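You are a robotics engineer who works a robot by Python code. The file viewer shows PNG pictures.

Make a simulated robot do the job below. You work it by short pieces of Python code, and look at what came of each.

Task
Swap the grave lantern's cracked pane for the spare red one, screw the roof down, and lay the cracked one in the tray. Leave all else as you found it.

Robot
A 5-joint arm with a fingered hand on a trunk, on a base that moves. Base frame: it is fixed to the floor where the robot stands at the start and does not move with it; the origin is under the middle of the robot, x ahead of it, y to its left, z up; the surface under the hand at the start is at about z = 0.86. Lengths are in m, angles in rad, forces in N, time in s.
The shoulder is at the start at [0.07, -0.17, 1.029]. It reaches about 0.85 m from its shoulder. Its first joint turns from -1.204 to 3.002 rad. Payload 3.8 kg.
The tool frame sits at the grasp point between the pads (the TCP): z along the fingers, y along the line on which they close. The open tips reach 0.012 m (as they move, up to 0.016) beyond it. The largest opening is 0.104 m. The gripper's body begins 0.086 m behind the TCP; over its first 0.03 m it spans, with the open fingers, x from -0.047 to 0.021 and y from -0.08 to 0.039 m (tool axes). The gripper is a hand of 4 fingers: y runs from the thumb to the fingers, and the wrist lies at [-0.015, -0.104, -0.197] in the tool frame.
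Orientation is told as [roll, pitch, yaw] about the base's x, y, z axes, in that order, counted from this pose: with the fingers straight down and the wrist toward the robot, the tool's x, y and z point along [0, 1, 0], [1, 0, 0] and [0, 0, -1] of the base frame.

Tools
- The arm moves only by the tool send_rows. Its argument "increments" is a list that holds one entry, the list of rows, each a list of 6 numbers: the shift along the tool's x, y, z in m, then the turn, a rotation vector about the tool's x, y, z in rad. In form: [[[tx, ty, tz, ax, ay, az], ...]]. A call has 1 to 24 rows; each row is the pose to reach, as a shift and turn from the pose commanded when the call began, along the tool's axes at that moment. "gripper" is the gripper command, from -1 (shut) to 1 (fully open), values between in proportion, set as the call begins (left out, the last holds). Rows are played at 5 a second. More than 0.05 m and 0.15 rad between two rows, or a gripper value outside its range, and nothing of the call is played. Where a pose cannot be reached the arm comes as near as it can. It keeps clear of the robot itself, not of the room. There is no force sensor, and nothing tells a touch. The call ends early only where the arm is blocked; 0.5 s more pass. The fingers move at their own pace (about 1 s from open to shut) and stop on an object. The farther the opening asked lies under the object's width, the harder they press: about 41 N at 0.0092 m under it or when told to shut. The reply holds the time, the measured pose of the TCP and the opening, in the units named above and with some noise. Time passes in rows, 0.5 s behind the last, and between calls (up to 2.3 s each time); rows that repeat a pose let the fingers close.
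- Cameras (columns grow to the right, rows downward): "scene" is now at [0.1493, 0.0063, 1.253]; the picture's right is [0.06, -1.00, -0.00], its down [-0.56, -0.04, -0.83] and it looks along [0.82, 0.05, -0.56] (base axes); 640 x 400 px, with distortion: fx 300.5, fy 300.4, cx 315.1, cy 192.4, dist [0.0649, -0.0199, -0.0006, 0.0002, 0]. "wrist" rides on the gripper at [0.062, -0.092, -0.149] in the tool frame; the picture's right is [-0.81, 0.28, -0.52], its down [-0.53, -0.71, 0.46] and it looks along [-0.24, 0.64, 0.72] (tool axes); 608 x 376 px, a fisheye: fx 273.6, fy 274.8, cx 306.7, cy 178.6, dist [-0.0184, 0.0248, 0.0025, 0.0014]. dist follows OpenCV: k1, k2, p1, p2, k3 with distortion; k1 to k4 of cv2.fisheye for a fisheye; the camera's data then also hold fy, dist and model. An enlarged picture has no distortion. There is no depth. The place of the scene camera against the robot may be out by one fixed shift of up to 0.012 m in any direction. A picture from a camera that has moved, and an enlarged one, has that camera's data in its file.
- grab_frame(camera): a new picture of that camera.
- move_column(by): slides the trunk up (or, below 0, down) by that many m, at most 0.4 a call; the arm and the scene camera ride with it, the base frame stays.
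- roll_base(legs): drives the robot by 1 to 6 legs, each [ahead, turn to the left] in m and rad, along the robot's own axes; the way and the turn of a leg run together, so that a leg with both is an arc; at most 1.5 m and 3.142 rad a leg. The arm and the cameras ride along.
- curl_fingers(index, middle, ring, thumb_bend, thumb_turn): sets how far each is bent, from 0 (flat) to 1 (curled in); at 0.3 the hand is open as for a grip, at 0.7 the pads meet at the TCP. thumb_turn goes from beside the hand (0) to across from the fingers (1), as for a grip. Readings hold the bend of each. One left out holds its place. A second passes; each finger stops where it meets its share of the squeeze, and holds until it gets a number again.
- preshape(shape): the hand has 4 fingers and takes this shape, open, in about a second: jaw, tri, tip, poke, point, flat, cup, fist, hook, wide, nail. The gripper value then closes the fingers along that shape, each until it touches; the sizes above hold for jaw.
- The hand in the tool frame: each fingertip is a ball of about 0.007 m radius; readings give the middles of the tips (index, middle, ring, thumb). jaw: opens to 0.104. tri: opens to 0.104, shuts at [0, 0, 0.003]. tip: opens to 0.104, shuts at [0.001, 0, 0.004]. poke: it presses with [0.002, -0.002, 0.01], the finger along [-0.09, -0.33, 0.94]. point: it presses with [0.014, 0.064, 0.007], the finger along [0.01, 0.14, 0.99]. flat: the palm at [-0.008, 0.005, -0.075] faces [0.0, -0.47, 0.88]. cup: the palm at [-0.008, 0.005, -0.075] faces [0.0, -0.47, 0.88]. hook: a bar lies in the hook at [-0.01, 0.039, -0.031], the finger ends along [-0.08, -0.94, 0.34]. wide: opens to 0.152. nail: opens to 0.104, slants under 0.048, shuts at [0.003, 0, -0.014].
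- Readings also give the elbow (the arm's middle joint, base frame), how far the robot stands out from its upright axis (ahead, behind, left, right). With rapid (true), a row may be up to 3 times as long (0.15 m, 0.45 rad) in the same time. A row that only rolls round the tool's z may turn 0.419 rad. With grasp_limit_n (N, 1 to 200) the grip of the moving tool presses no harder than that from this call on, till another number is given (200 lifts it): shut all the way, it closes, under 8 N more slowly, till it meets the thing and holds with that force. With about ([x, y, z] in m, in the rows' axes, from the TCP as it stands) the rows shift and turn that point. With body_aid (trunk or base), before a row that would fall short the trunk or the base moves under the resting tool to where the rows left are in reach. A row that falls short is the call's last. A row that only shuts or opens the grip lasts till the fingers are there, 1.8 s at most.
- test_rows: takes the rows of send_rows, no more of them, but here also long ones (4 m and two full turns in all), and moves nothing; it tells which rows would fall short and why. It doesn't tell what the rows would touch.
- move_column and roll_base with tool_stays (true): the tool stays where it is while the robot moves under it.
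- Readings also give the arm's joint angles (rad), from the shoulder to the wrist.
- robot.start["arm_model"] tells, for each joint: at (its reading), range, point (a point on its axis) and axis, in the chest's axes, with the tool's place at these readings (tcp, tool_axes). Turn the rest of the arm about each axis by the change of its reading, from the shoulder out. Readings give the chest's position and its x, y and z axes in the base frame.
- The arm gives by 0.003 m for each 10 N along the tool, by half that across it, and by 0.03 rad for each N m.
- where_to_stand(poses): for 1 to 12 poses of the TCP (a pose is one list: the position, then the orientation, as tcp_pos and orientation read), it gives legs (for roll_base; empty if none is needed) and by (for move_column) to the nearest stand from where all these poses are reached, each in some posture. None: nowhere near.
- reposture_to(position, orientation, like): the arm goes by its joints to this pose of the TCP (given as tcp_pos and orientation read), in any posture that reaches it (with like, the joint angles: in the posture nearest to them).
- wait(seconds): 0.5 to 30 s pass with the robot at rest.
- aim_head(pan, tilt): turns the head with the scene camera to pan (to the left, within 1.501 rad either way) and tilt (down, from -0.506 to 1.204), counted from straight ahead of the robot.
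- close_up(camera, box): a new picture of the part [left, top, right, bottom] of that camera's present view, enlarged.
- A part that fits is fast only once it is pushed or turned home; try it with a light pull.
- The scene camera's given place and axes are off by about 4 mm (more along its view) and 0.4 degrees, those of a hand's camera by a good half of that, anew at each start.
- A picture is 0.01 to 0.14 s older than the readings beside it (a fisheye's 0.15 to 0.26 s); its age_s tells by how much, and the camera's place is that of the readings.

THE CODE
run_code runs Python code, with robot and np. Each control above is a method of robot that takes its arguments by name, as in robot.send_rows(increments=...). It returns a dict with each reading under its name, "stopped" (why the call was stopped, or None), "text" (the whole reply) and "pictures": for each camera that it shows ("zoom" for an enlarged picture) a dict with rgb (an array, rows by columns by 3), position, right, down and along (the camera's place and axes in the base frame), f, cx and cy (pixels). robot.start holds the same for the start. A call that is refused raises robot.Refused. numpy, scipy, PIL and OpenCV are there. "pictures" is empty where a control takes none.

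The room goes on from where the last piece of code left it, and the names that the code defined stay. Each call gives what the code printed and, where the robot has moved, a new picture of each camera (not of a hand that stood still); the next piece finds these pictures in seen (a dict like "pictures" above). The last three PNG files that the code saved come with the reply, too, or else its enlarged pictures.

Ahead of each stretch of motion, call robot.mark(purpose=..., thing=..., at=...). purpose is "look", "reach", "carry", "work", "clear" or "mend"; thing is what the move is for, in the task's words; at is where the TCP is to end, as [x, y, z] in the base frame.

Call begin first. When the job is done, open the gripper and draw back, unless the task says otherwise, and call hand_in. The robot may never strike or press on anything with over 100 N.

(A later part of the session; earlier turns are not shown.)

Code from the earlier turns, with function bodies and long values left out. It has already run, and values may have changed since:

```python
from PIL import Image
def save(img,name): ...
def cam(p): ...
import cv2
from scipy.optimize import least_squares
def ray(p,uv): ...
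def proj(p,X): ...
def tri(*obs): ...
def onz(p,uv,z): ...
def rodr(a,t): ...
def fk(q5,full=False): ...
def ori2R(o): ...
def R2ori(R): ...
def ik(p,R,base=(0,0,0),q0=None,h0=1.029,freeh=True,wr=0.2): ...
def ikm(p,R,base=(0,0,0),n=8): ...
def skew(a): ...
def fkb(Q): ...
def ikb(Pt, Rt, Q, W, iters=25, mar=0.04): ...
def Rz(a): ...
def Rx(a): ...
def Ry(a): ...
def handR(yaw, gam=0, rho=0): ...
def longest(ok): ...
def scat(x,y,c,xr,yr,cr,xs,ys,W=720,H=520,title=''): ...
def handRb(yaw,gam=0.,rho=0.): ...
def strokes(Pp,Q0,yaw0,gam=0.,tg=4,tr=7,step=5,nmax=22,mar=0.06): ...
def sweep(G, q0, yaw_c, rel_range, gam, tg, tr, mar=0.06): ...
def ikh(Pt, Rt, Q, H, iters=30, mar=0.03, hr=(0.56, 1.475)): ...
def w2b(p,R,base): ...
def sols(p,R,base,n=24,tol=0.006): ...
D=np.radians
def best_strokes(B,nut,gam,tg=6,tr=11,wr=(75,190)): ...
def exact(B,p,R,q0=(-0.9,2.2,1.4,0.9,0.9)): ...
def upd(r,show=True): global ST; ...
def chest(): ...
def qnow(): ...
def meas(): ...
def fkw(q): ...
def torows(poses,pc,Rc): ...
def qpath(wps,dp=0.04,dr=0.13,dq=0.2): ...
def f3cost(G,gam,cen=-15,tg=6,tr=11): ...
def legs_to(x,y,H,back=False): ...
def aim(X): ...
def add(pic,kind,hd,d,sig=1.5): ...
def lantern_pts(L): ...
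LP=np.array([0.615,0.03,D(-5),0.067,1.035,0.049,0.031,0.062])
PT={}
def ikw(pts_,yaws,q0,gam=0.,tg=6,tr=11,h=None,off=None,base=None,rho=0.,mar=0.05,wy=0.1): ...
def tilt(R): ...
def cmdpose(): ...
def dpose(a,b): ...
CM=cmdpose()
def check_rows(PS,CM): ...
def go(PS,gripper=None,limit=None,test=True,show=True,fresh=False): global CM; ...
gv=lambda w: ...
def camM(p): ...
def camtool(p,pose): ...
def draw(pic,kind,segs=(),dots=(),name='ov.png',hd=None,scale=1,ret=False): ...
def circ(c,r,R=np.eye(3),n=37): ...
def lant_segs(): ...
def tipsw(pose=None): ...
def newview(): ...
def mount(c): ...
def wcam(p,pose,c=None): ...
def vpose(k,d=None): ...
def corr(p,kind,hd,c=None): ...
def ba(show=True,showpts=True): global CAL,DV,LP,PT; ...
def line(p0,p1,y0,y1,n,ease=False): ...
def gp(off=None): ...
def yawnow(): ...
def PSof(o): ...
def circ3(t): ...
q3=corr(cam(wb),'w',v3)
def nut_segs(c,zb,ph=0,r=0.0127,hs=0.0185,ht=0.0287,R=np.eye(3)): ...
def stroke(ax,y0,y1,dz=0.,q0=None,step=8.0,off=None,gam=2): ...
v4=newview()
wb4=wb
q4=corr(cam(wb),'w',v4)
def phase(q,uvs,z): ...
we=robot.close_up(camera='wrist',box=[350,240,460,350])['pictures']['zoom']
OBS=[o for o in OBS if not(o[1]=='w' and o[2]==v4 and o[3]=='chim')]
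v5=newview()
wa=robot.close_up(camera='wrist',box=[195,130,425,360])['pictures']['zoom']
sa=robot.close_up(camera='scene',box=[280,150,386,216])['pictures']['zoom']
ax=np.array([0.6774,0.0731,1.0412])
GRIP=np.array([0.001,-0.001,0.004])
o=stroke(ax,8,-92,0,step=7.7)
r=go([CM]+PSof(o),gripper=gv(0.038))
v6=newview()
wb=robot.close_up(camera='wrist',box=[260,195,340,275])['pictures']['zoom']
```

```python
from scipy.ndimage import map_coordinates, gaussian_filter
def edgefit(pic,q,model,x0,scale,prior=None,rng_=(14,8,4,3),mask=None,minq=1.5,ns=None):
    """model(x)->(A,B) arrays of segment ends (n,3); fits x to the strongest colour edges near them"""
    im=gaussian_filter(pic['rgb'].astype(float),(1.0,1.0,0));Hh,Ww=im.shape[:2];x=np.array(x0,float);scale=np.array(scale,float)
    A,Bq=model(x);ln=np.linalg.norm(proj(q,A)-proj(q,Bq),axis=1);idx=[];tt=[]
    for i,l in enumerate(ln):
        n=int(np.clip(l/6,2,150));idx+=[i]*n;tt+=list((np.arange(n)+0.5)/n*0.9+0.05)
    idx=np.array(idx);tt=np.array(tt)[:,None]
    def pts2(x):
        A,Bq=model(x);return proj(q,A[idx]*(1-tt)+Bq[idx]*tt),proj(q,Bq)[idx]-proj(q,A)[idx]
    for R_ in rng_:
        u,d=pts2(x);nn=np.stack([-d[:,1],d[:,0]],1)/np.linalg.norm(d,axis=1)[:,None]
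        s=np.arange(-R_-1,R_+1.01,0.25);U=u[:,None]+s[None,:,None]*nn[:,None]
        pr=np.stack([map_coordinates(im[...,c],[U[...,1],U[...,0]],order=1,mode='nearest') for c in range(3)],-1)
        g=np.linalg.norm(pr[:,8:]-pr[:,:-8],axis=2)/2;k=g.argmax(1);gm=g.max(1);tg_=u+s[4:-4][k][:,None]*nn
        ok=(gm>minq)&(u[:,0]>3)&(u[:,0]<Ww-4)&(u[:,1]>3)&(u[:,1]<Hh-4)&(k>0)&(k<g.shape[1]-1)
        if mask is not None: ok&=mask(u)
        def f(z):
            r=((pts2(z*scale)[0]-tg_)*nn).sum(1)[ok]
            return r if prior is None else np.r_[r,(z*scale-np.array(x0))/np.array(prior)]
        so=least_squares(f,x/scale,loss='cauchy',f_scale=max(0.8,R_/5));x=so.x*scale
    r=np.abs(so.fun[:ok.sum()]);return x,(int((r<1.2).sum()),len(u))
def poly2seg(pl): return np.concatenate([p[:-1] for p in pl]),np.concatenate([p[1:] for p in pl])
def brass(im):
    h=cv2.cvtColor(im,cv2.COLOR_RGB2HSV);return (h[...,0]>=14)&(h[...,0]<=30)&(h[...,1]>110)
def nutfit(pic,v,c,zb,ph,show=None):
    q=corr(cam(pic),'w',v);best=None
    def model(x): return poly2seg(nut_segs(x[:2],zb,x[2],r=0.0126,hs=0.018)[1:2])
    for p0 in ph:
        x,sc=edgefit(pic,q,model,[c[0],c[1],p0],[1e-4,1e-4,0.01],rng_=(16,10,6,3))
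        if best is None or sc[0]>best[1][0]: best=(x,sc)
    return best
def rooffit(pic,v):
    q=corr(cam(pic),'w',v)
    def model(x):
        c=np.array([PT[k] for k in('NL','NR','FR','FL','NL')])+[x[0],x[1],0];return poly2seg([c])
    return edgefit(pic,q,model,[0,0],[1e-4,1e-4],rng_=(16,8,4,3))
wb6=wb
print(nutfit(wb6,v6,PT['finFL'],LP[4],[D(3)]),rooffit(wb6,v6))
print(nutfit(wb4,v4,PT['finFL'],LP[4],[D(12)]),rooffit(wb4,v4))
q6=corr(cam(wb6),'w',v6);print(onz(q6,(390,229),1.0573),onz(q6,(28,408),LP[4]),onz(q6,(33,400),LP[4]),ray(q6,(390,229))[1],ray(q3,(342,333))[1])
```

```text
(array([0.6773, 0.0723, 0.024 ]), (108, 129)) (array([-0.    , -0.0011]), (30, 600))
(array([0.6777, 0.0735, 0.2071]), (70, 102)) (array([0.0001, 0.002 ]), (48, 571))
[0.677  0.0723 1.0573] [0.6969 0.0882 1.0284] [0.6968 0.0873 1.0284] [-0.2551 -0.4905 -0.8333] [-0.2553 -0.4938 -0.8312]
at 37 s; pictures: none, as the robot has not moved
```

```python
def gray(im): return cv2.cvtColor(im,cv2.COLOR_RGB2GRAY).astype(np.float32)
def shift_of(a,b,box,m=30):
    x0,y0,x1,y1=box;A=cv2.GaussianBlur(a.astype(np.float32),(0,0),1.2);Bq=cv2.GaussianBlur(b.astype(np.float32),(0,0),1.2)
    Bp=cv2.copyMakeBorder(Bq,m,m,m,m,cv2.BORDER_REPLICATE)
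    s=cv2.matchTemplate(Bp[y0:y1+2*m,x0:x1+2*m],A[y0:y1,x0:x1],cv2.TM_CCOEFF_NORMED);j,i=np.unravel_index(s.argmax(),s.shape)
    j=int(np.clip(j,1,2*m-1));i=int(np.clip(i,1,2*m-1));sub=lambda l,c,r:0.5*(l-r)/(l-2*c+r)
    return np.array([i-m+sub(*s[j,i-1:i+2]),j-m+sub(*s[j-1:j+2,i])]),round(float(s.max()),2)
BOXN=[260,195,340,275]
ENDS=[];STARTS=[wb6];turned=100
def unscrew(ax,y0=-92,y1=8,pull=0.001,lim=12):
    global turned
    o=stroke(ax,y0,y1,pull,step=7.7)
    r=go([CM]+PSof(o),gripper=-1,limit=lim,show=False);turned+=y1-y0
    ENDS.append(robot.close_up(camera='wrist',box=BOXN)['pictures']['zoom'])
    print('end',turned,r['gripper_width'],circ3(r['fingertips'])[0],'fk-cmd',dpose(fkw(qnow()),CM)[0],'meas',dpose(meas(),CM)[0])
def back(ax,y0=8,y1=-92,dz=0.):
    a=gp();n=13;pp,yy=line(a,ax,D(y0),D(y1),n);o=ikw(pp,yy,qnow(),D(2),off=GRIP)
    r=go([CM]+PSof(o),gripper=gv(0.038),show=False)
    STARTS.append(robot.close_up(camera='wrist',box=BOXN)['pictures']['zoom'])
def rise(pic,ref):
    a,s1=shift_of(ref['rgb'],pic['rgb'],(10,330,110,450));q=corr(cam(ref),'w',v6)
    def model(x): return poly2seg(nut_segs(x[:2],LP[4],x[2],r=0.0126,hs=0.018)[1:2])
    best=None
    for ph in(0,10,20):
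        x,sc=edgefit(pic,q,model,[0.6773-0.0001*0,0.0723,D(ph)],[1e-4,1e-4,0.01],rng_=(24,12,6,3))
        if best is None or sc[0]>best[1][0]: best=(x,sc)
    x=best[0];u=proj(q,np.r_[x[:2],LP[4]+0.018])[0]-a
    base=np.array([0.6773,0.0723,LP[4]+0.018]);u0=proj(q,base)[0];dzv=proj(q,base+[0,0,0.001])[0]-u0
    d=u-u0;print('  corner shift',a.round(1),s1,'nut shift',d.round(1),'rise mm',round(d@dzv/(dzv@dzv),2),'across px',round(np.cross(dzv,d)/np.linalg.norm(dzv),1),'phase',round(np.degrees(x[2])%30,1),best[1])
for k in range(2):
    unscrew(ax);ax=ax+[0,0,0.0003];back(ax);rise(STARTS[-1],wb6)
save(np.hstack([ENDS[-2]['rgb'],ENDS[-1]['rgb']]),'a.png');save(np.hstack([STARTS[-2]['rgb'],STARTS[-1]['rgb']]),'b.png')
```

```text
end 200 0.0151 [ 0.0021 -0.0009] fk-cmd [ 0.0006 -0.0012 -0.0012] meas [ 0.0014 -0.0002 -0.0009]
  corner shift [3.7 4.6] 0.99 nut shift [ 0.6 -5.3] rise mm 0.7 across px -3.5 phase 0.1 (119, 129)
end 300 0.0154 [ 0.0022 -0.0009] fk-cmd [ 0.0006 -0.0012 -0.0016] meas [ 0.001  -0.0001 -0.0008]
  corner shift [-3.3 -4.9] 0.95 nut shift [-0.4  3.7] rise mm -0.48 across px 2.4 phase 1.2 (105, 129)
at 53 s; pictures: scene, wrist, a.png, b.png
```

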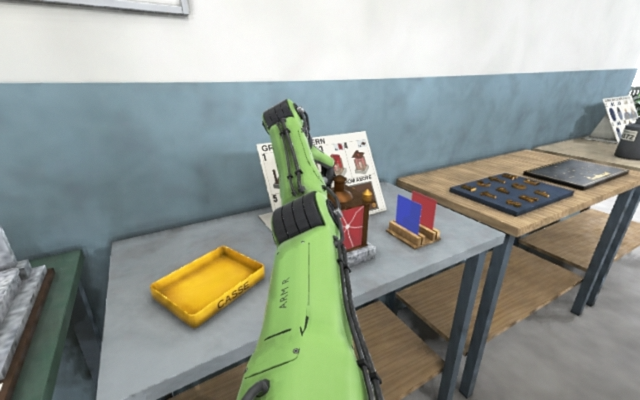

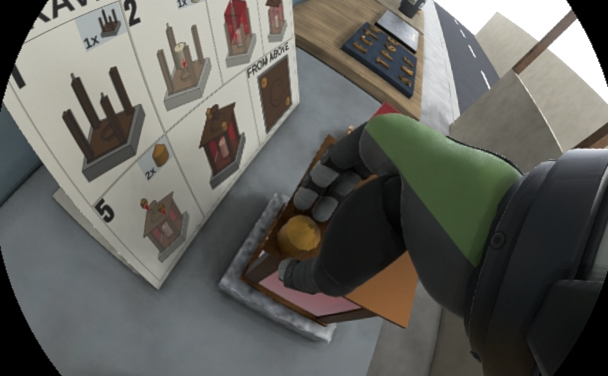

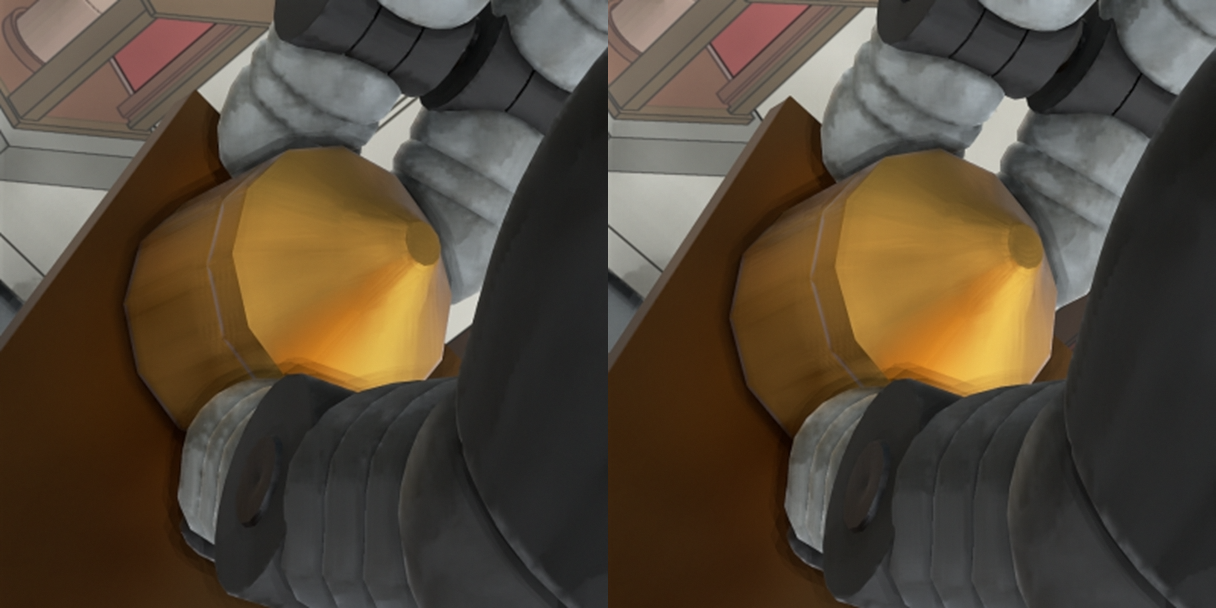

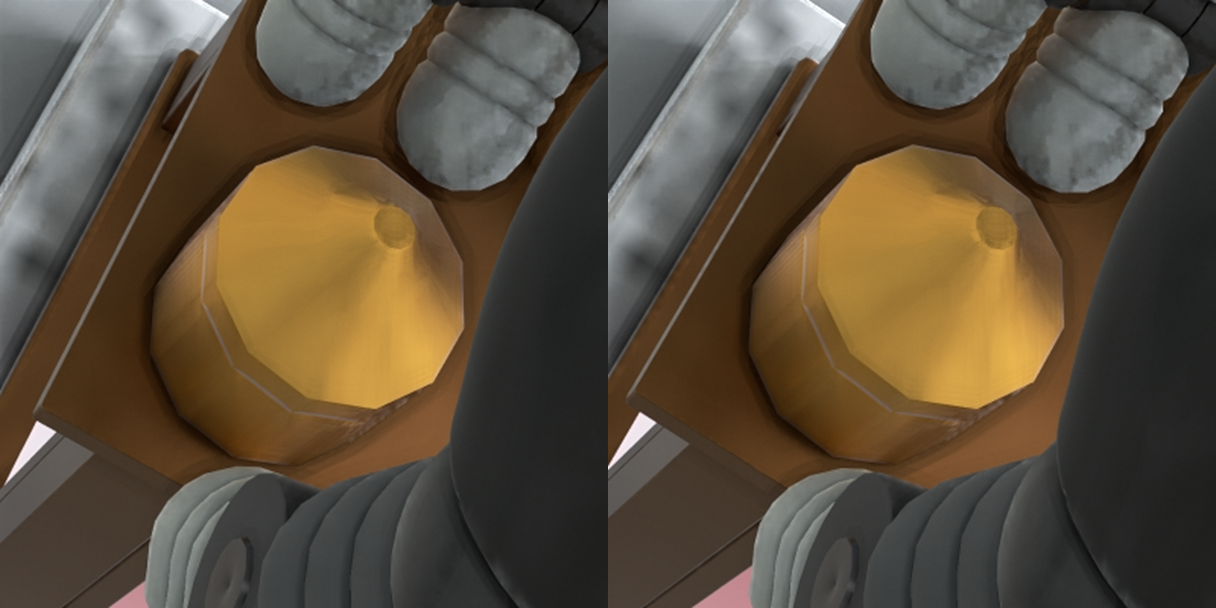

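```python
v7=newview()
wa=robot.close_up(camera='wrist',box=[205,125,425,345])['pictures']['zoom']
sb=robot.close_up(camera='scene',box=[310,170,416,276])['pictures']['zoom']
sc_=robot.close_up(camera='scene',box=[280,150,386,216])['pictures']['zoom']
draw(wa,'w',lant_segs(),[],hd=v7,scale=1.5,name='a.png');draw(sb,'s',lant_segs(),[],name='b.png',scale=1.5);save(np.hstack([sa['rgb'],sc_['rgb']]),'c.png')
```

```text
view 7 cam-cmd (array([-0.0025, -0.0002, -0.0002]), array([-0.26, -0.07, -0.01])) meas-cmd (array([ 0.0007, -0.0003,  0.0003]), array([-0.27, -0.13, -0.01])) fk-cmd (array([ 0.0005,  0.0001, -0.0005]), array([-0.3 , -0.14, -0.03]))
at 53 s; pictures: a.png, b.png, c.png
```

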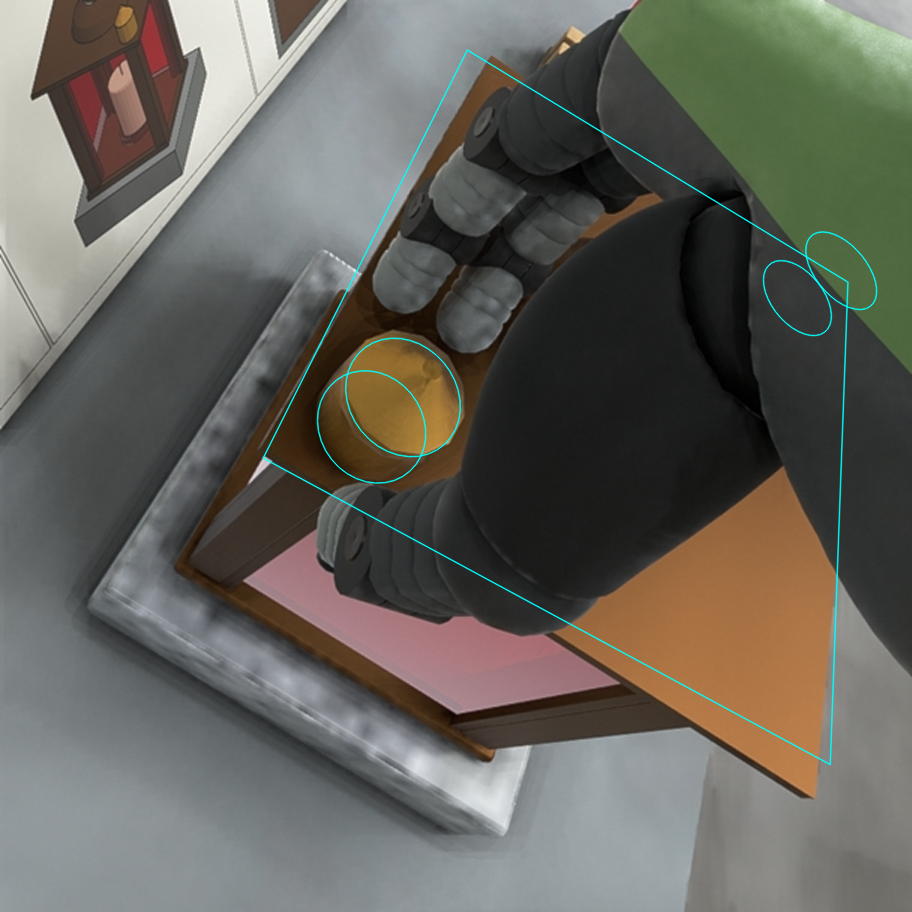

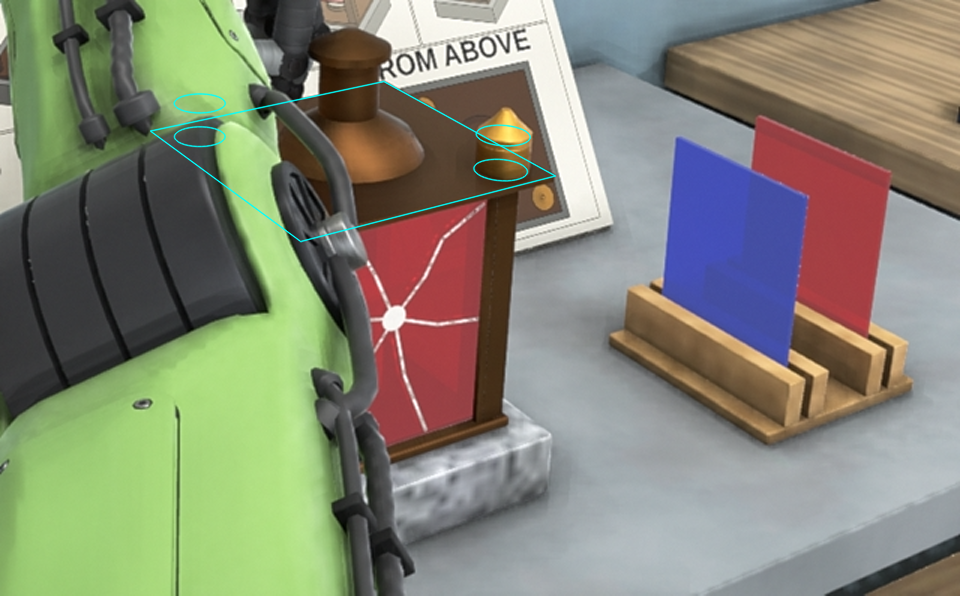

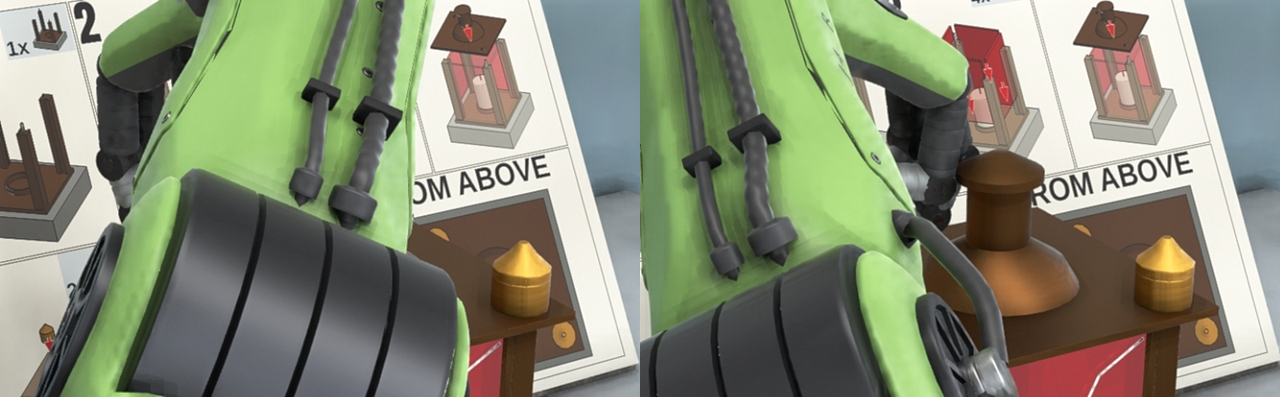

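```python
print(wa['age_s'])
upd(robot.wait(seconds=0.5));v7=newview()
wa=robot.close_up(camera='wrist',box=[205,125,425,345])['pictures']['zoom']
wb7=robot.close_up(camera='wrist',box=BOXN)['pictures']['zoom']
draw(wa,'w',lant_segs(),[],hd=v7,scale=1.5,name='a.png')
draw(wb7,'w',nut_segs(PT['finFL'],LP[4],D(3),r=0.0126,hs=0.018)+lant_segs()[:1],[],hd=v7,name='b.png')
```

```text
0.245
t 53.8 tcp [0.6764, 0.072, 1.046] ori [  7.8   0.5 -91.8] w 0.0376 q [ 1.075  1.51   0.642 -1.74   1.131] chest [-0.0558, 0.5218, 1.1022] hd 49.79 stopped None
view 8 cam-cmd (array([-0.0025,  0.    , -0.0002]), array([-0.28,  0.08,  0.16])) meas-cmd (array([ 0.0006, -0.0001,  0.0004]), array([-0.38, -0.02,  0.22])) fk-cmd (array([ 0.0009,  0.0006, -0.0003]), array([-0.36, -0.06,  0.15]))
at 54 s; pictures: scene, wrist, a.png, b.png
```

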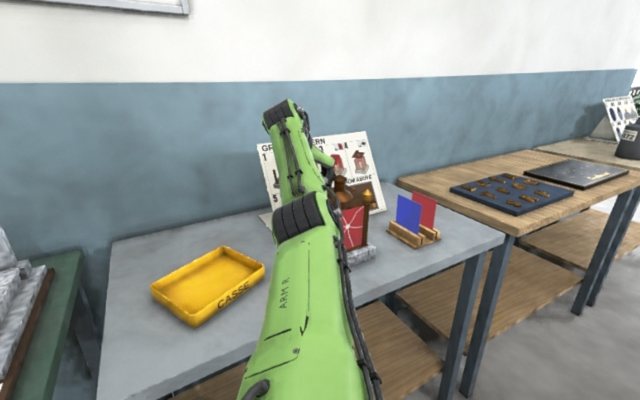

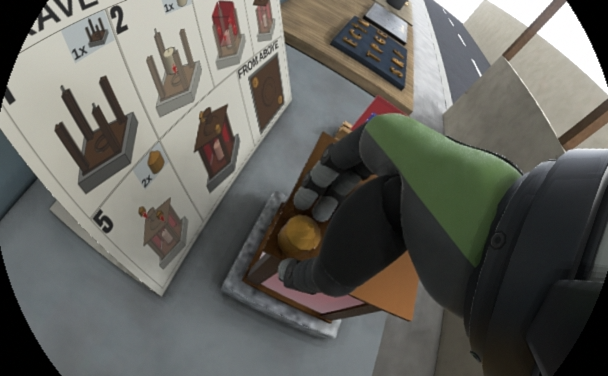

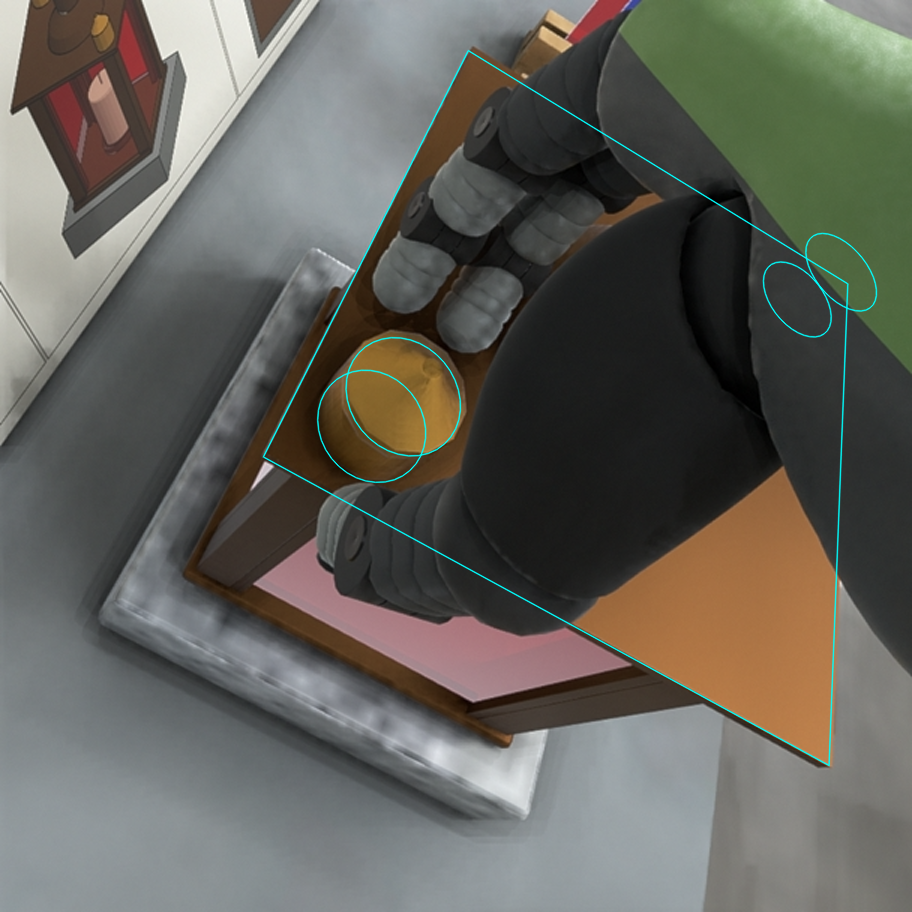

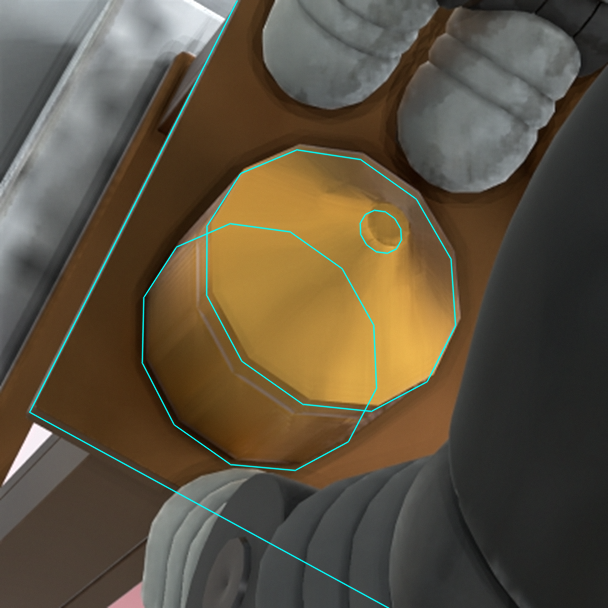

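```python
import os,glob
print(sorted(glob.glob('*'))[-8:])
OBS=[o for o in OBS if not(o[1]=='w' and o[2] in(v4,v5))]
im3=np.array(Image.open('083_zoom.png').convert('RGB'))
def relfit(im,q,c0,ph,zb=None):
    pic={'rgb':im};zb=LP[4] if zb is None else zb
    best=None
    for p0 in ph:
        x,sc=edgefit(pic,q,lambda x:poly2seg(nut_segs(x[:2],zb,x[2],r=0.0126,hs=0.018)[1:2]),[c0[0],c0[1],D(p0)],[1e-4,1e-4,0.01],rng_=(20,10,6,3))
        if best is None or sc[0]>best[1][0]: best=(x,sc)
    return best
def rect(im,q,z,c,half=0.028,res=0.0001):
    n=int(2*half/res);g=(np.arange(n)-n/2+0.5)*res;X,Y=np.meshgrid(c[0]+g,c[1]-g)
    uv=proj(q,np.stack([X.ravel(),Y.ravel(),np.full(X.size,z)],1)).reshape(n,n,2).astype(np.float32)
    return cv2.remap(im,uv[...,0],uv[...,1],cv2.INTER_CUBIC)
q8=corr(cam(wb7),'w',v7)
print(relfit(im3,q3,PT['finFL'],[23]),relfit(wb7['rgb'],q8,PT['finFL'],[3]))
ra=rect(im3,q3,LP[4],PT['finFL']);rb=rect(wb7['rgb'],q8,LP[4],PT['finFL'])
print(shift_of(ra,rb,(420,90,490,200),20))
save(np.hstack([ra,rb]),'a.png')
```

```text
['hand.png', 'handz.png', 'left.png', 'm.png', 'now.json', 'ov.png', 'pics', 'printed.txt']
Traceback (most recent call last):
  File "code41", line 5, in <module>
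    im3=np.array(Image.open('083_zoom.png').convert('RGB'))
                 ~~~~~~~~~~^^^^^^^^^^^^^^^^
FileNotFoundError: [Errno 2] No such file or directory: '083_zoom.png'
at 54 s; pictures: none, as the robot has not moved
```

```python
fn=glob.glob('pics/083*');print(fn)
im3=np.array(Image.open([f for f in fn if f.endswith('.png')][0]).convert('RGB'))
def relfit(im,q,c0,ph,zb=None):
    pic={'rgb':im};zb=LP[4] if zb is None else zb
    best=None
    for p0 in ph:
        x,sc=edgefit(pic,q,lambda x:poly2seg(nut_segs(x[:2],zb,x[2],r=0.0126,hs=0.018)[1:2]),[c0[0],c0[1],D(p0)],[1e-4,1e-4,0.01],rng_=(20,10,6,3))
        if best is None or sc[0]>best[1][0]: best=(x,sc)
    return best
def rect(im,q,z,c,half=0.028,res=0.0001):
    n=int(2*half/res);g=(np.arange(n)-n/2+0.5)*res;X,Y=np.meshgrid(c[0]+g,c[1]-g)
    uv=proj(q,np.stack([X.ravel(),Y.ravel(),np.full(X.size,z)],1)).reshape(n,n,2).astype(np.float32)
    return cv2.remap(im,uv[...,0],uv[...,1],cv2.INTER_CUBIC)
q8=corr(cam(wb7),'w',v7)
np.set_printoptions(precision=5)
print(relfit(im3,q3,PT['finFL'],[23]),relfit(wb7['rgb'],q8,PT['finFL'],[3]))
np.set_printoptions(precision=4)
ra=rect(im3,q3,LP[4],PT['finFL']);rb=rect(wb7['rgb'],q8,LP[4],PT['finFL'])
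print(shift_of(ra,rb,(420,90,490,200),20))
save(np.hstack([ra,rb]),'a.png')
```

```text
['pics/083_zoom.png', 'pics/083_zoom.json']
(array([0.67752, 0.07361, 0.42398]), (90, 102)) (array([0.67708, 0.07237, 0.07064]), (115, 129))
(array([-3.4756,  8.6326], dtype=float32), 0.97)
at 54 s; pictures: a.png
```

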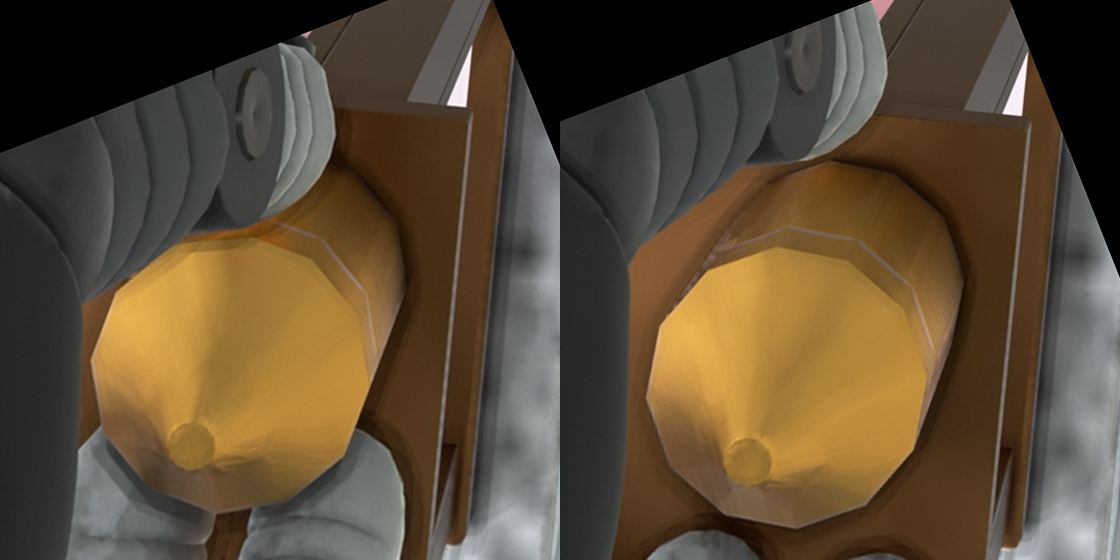

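```python
Y0,Y1=-95,13
def eased(y0,y1,step=8.0):
    # constant pace, last two rows short
    L=abs(y1-y0);n=int(np.ceil((L-4.5)/step));s=np.r_[np.linspace(0,L-4.5,n+1)[1:],L-0.7,L]/L
    return s
def arc(a,b,y0,y1,gam=2,q0=None):
    s=eased(y0,y1);return ikw([a+(b-a)*t for t in s],D(y0+(y1-y0)*s),qnow() if q0 is None else q0,D(gam),off=GRIP)
CH=dict(c=np.array([-0.0574,0.5212,1.1047]),A=Rz(D(49.77)))
def chest(): return CH['c'].copy(),CH['A'],np.arctan2(CH['A'][1,0],CH['A'][0,0])
o=arc(ax,ax,Y0,Y1);print(np.array([tilt(a['R']) for a in o]).round(1).T)
REF={}
def nutrise(tag,c,corner,pic=None,zb=None):
    pic=robot.close_up(camera='wrist',box=BOXN)['pictures']['zoom'] if pic is None else pic
    q=wcam(pic,CM);zb=LP[4] if zb is None else zb
    rr_=rect(pic['rgb'],q,LP[4],corner,half=0.01)
    if tag not in REF: REF[tag]=dict(im=rr_,x=np.r_[c[:2],0])
    sh,s1=shift_of(REF[tag]['im'],rr_,(55,55,145,145),25);sh=np.array([sh[0],-sh[1]])*1e-4
    x,sc=relfit(pic['rgb'],q,REF[tag]['x'],[0,10,20]);REF[tag]['x']=x
    d=np.r_[c[:2],LP[4]+0.018]-q['position'];g=d[:2]/-d[2];e=x[:2]-sh-c[:2]
    z=e@g/(g@g);print('  ',tag,'rise %.2f across %.2f'%(z*1000,np.cross(g,e)/np.linalg.norm(g)*1000),'phase %.1f'%(np.degrees(x[2])%30),'corner',(sh*1000).round(1),s1,sc)
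    return z,pic
def unscrew(ax,pull=0.001,lim=10):
    global turned
    y0=np.degrees(yawnow());o=arc(ax,ax+[0,0,pull],y0,Y1)
    r=go([CM]+PSof(o),gripper=-1,limit=lim,show=False);turned+=Y1-y0
    print('end',round(turned),r['gripper_width'],circ3(r['fingertips'])[0])
def back(ax):
    o=arc(gp(),ax,np.degrees(yawnow()),Y0);go([CM]+PSof(o),gripper=gv(0.038),show=False)
cN=PT['finFL'];cor=PT['FL']
nutrise('s',cN,cor,wb7);pe=[];ps=[]
for k in range(3):
    unscrew(ax);pe.append(nutrise('e',cN,cor)[1]);ax=ax+[0,0,0.0003];back(ax);ps.append(nutrise('s',cN,cor)[1])
save(np.hstack([p['rgb'] for p in pe]),'a.png');save(np.hstack([p['rgb'] for p in ps]),'b.png')
```

```text
[[-87.1 -79.1 -71.1 -63.2 -55.2 -47.3 -39.3 -31.3 -23.3 -15.4  -7.4   0.6   8.6  12.5  13.2]
 [  0.9   1.2   1.8   2.6   3.6   4.6   5.2   5.    3.9   2.4   1.1   0.2  -0.3  -0.5  -0.5]
 [  6.    3.2   0.7  -1.3  -2.5  -2.5  -1.4   0.3   1.1   0.5  -1.5  -4.2  -7.4  -9.   -9.3]]
   s rise 1.02 across 0.65 phase 3.9 corner [0. 0.] 1.0 (119, 129)
end 405 0.0163 [ 0.0008 -0.001 ]
   e rise 1.98 across 0.44 phase 12.5 corner [-0. -0.] 1.0 (66, 121)
Traceback (most recent call last):
  File "code43", line 33, in <module>
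    unscrew(ax);pe.append(nutrise('e',cN,cor)[1]);ax=ax+[0,0,0.0003];back(ax);ps.append(nutrise('s',cN,cor)[1])
                                                                     ~~~~^^^^
  File "code43", line 29, in back
    o=arc(gp(),ax,np.degrees(yawnow()),Y0);go([CM]+PSof(o),gripper=gv(0.038),show=False)
                                           ~~^^^^^^^^^^^^^^^^^^^^^^^^^^^^^^^^^^^^^^^^^^^
  File "code25", line 10, in go
    check_rows(PS,CM)
    ~~~~~~~~~~^^^^^^^
  File "code25", line 6, in check_rows
    assert dp<0.0499 and dr<0.1495,(dp,dr);pr=(p,R)
           ^^^^^^^^^^^^^^^^^^^^^^^
AssertionError: (np.float64(0.00037552834234642543), np.float64(0.15095752173430727))
at 58 s; pictures: scene, wrist, 129_zoom.png
```

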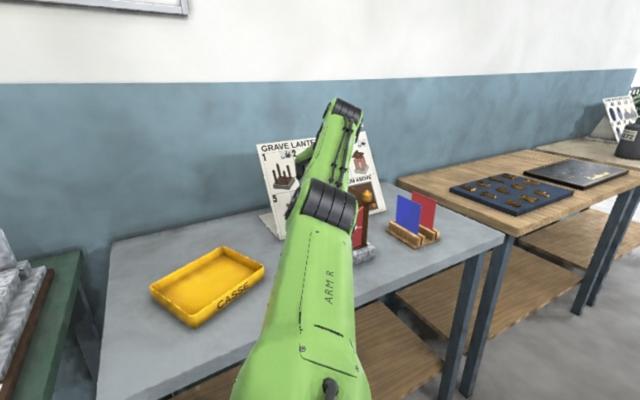

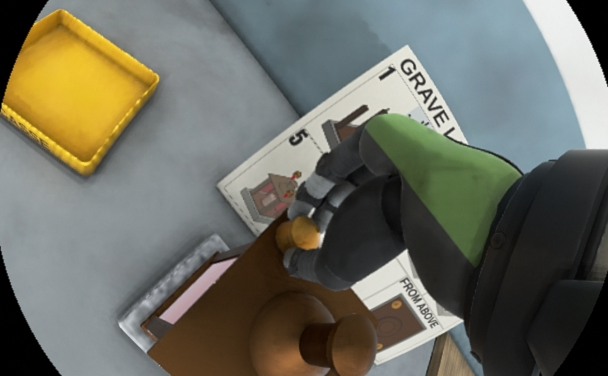

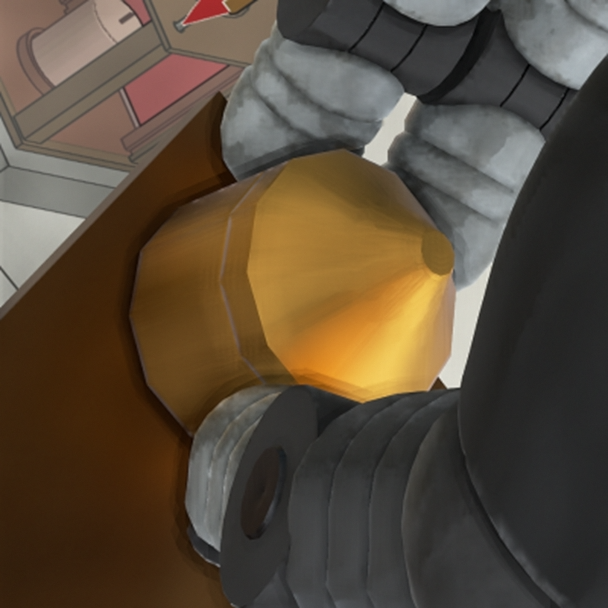

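```python
def eased(y0,y1,step=7.5):
    L=abs(y1-y0);n=int(np.ceil((L-4.5)/step));return np.r_[np.linspace(0,L-4.5,n+1)[1:],L-0.7,L]/L
back(ax);ps.append(nutrise('s',cN,cor)[1])
for k in range(2):
    unscrew(ax);pe.append(nutrise('e',cN,cor)[1]);ax=ax+[0,0,0.0003];back(ax);ps.append(nutrise('s',cN,cor)[1])
save(np.hstack([p['rgb'] for p in pe]),'a.png');save(np.hstack([p['rgb'] for p in ps]),'b.png')
```

```text
s rise 0.78 across 0.28 phase 10.2 corner [0.5 0.5] 0.96 (125, 129)
end 513 0.0163 [ 0.0013 -0.0012]
   e rise 2.04 across 0.77 phase 26.6 corner [0.3 0.2] 0.93 (62, 118)
   s rise 1.10 across 0.02 phase 25.7 corner [-0.   0.6] 0.95 (118, 129)
end 621 0.0152 [ 0.0015 -0.0015]
   e rise 1.72 across 0.73 phase 12.2 corner [-0.4  0.2] 0.95 (74, 118)
   s rise 1.17 across 0.23 phase 12.4 corner [0.1 1. ] 0.95 (128, 129)
at 81 s; pictures: scene, wrist, a.png, b.png
```

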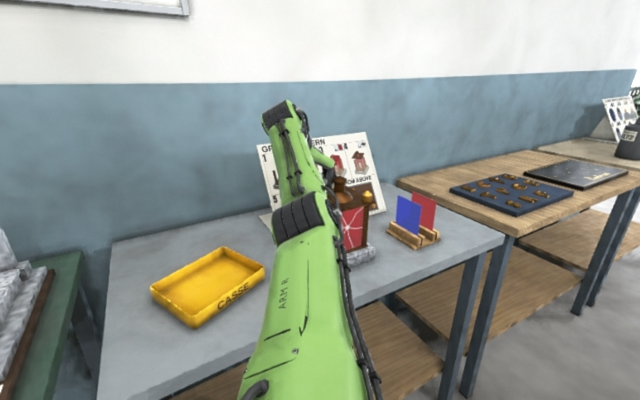

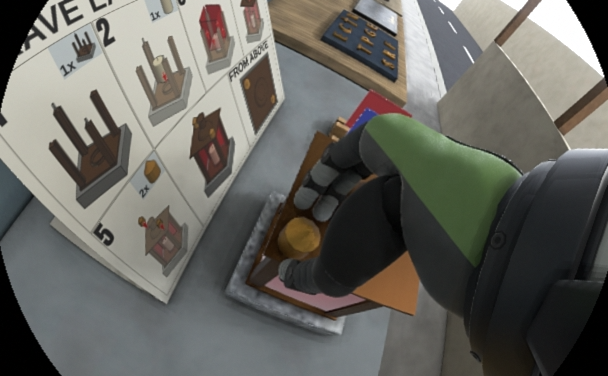

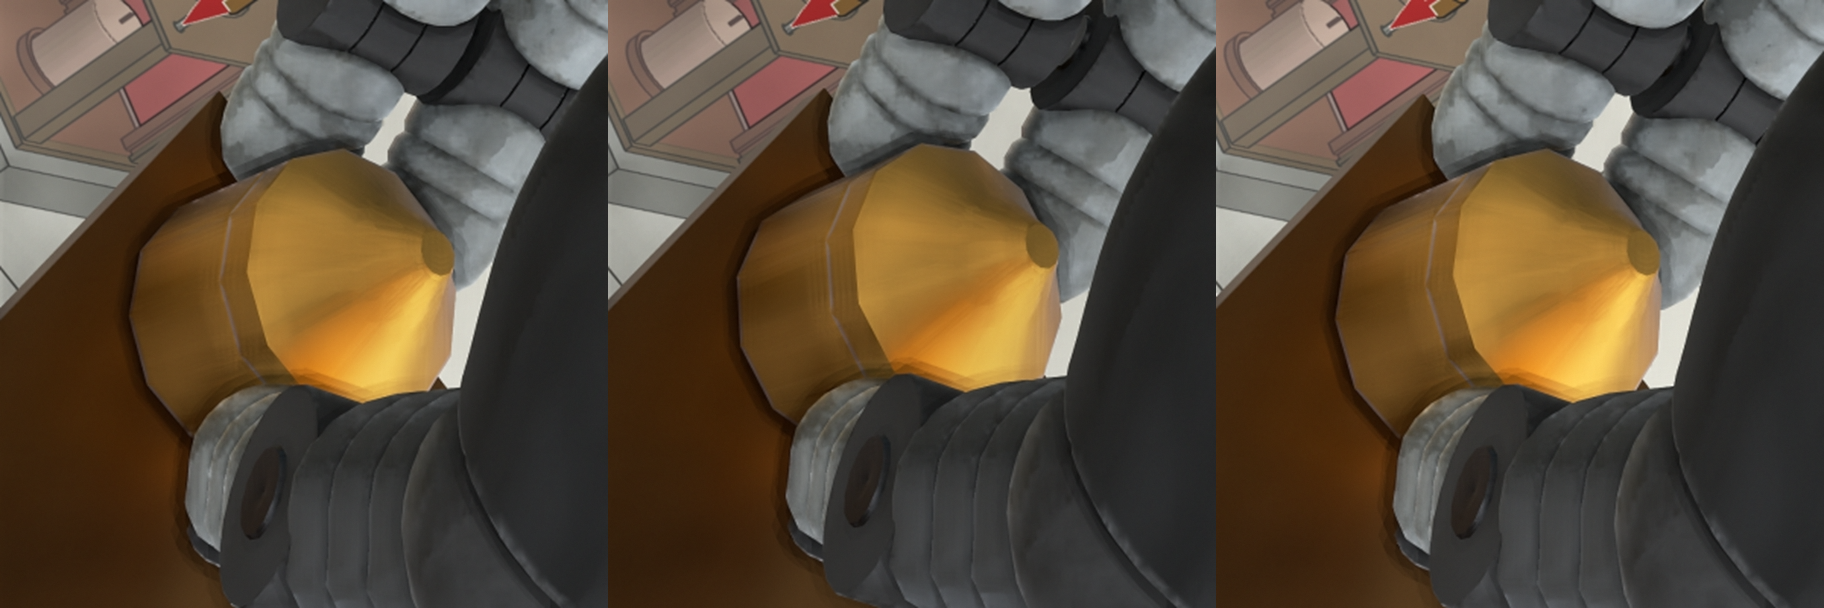

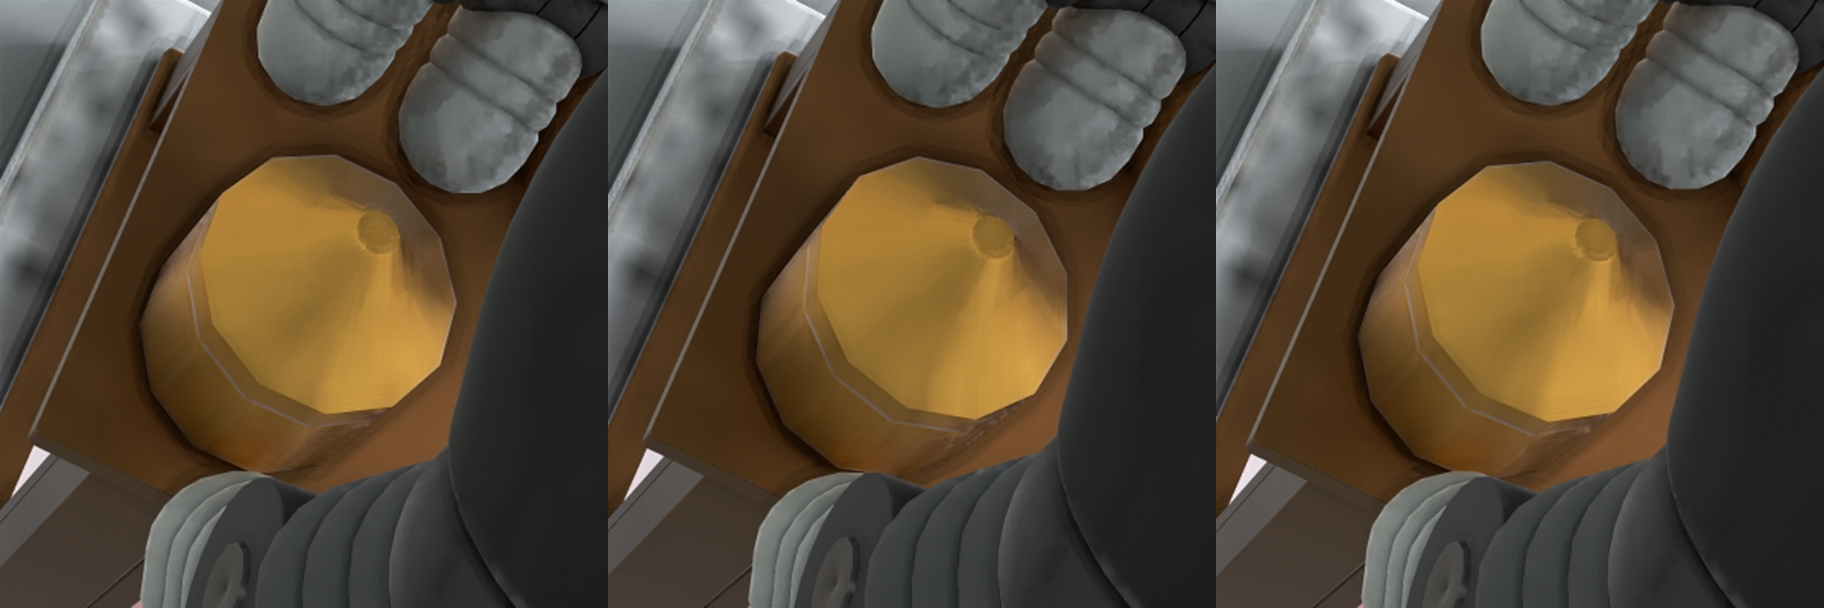

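```python
pp,yy=line(ax,ax,D(-95),D(-68),4);p2,y2=line(ax,ax+[0,0,0.004],D(-68),D(-68),2,True)
o=ikw(pp+p2+p2[-1:],yy+y2+y2[-1:],qnow(),D(2),off=GRIP)
r=go([CM]+PSof(o),gripper=-1,limit=8);print(r['fingertips']);v9=newview()
wb=robot.close_up(camera='wrist',box=BOXN)['pictures']['zoom']
draw(wb,'w',nut_segs(PT['finFL'],LP[4],D(3),r=0.0126,hs=0.018)+lant_segs()[:1],[],hd=v9,name='a.png');save(wb['rgb'],'b.png')
```

```text
t 84.3 tcp [0.6785, 0.0709, 1.0478] ori [  0.1   1.9 -68.1] w 0.0164 q [ 1.218  1.508  0.611 -1.646  0.648] chest [-0.0569, 0.5209, 1.1038] hd 49.77 stopped None
meas-cmd (array([ 0.0016, -0.0008, -0.0029]), array([-0.07,  0.29, -0.06])) tilt [-68.1   1.9   0.1]
[[0.0094, 0.013, 0.0039], [-0.0092, 0.0121, 0.0044], [-0.0253, -0.0039, -0.0662], [-0.0007, -0.0198, 0.0034]]
view 9 cam-cmd (array([ 0.0005, -0.0017, -0.0025]), array([-0.07,  0.4 , -0.04])) meas-cmd (array([ 0.0016, -0.0008, -0.0029]), array([-0.07,  0.29, -0.06])) fk-cmd (array([-0.0003, -0.0003, -0.0015]), array([-0.06,  0.23, -0.11]))
at 84 s; pictures: scene, wrist, a.png, b.png
```

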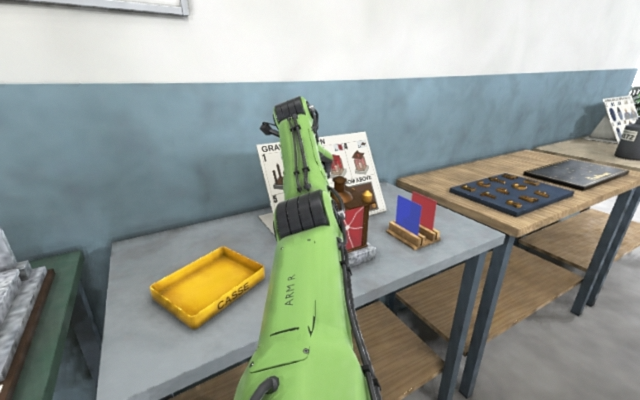

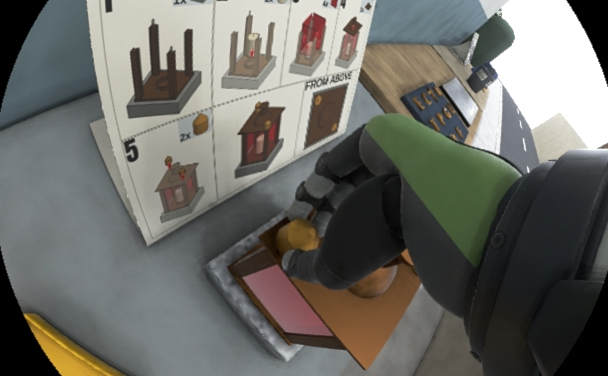

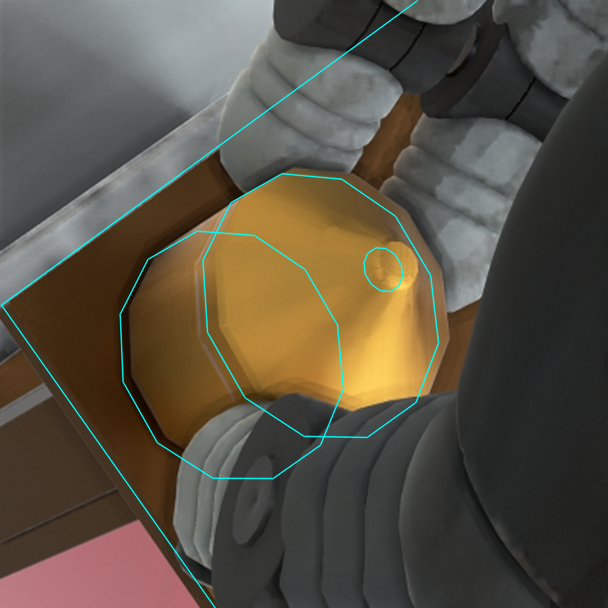

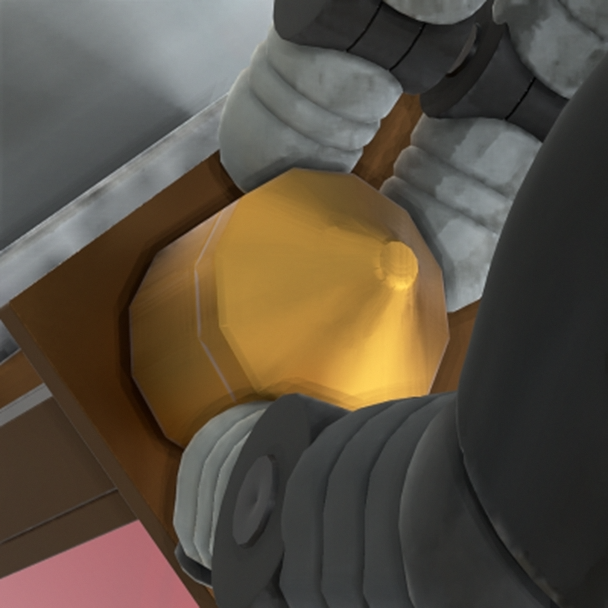

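```python
def erise(pic,ref):
    a,s1=shift_of(ref['rgb'],pic['rgb'],(150,75,222,175),25);b,s2=shift_of(ref['rgb'],pic['rgb'],(408,220,462,285),30)
    q=wcam(pic,CM);X=np.r_[cN[:2],LP[4]+0.03];dz=proj(q,X+[0,0,0.001])[0]-proj(q,X)[0];d=b-a
    print('   end: corner',a.round(1),s1,'tip',b.round(1),s2,'rise vs ref %.2f across px %.1f'%(d@dz/(dz@dz),np.cross(dz,d)/np.linalg.norm(dz)))
    return d@dz/(dz@dz)
y0=np.degrees(yawnow());s=eased(y0,Y1)
o=ikw([ax+[0,0,0.001+0.003*max(0,1-4*t)] for t in s],D(y0+(Y1-y0)*s),qnow(),D(2),off=GRIP)
go(PSof(o),show=False);turned+=108
EREF=pe[0]
for p in pe[1:]: erise(p,EREF)
pe.append(robot.close_up(camera='wrist',box=BOXN)['pictures']['zoom']);z=erise(pe[-1],EREF)
for k in range(2):
    ax=ax+[0,0,0.00024];back(ax);ps.append(nutrise('s',cN,cor)[1])
    unscrew(ax,pull=0.0012);pe.append(robot.close_up(camera='wrist',box=BOXN)['pictures']['zoom']);z2=erise(pe[-1],EREF)
    if abs(z2-z)>0.8: break
    z=z2
save(np.hstack([p['rgb'] for p in pe[-3:]]),'a.png');save(np.hstack([p['rgb'] for p in ps[-2:]]),'b.png')
```

```text
end: corner [-21.9  17. ] 0.97 tip [-3.3 -6.7] 0.96 rise vs ref 3.16 across px -16.0
   end: corner [-21.  12.] 0.98 tip [-9.6 -0.5] 0.97 rise vs ref 1.84 across px -7.9
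   end: corner [-20.6   9.3] 0.98 tip [-11.7  -1.1] 0.97 rise vs ref 1.47 across px -6.8
   s rise 1.58 across -0.46 phase 19.1 corner [0.2 0.1] 0.97 (98, 129)
end 837 0.0166 [ 0.0022 -0.0011]
   end: corner [-22.2  13.9] 0.98 tip [-7.5 -4. ] 0.97 rise vs ref 2.45 across px -11.8
at 97 s; pictures: scene, wrist, a.png, b.png
```

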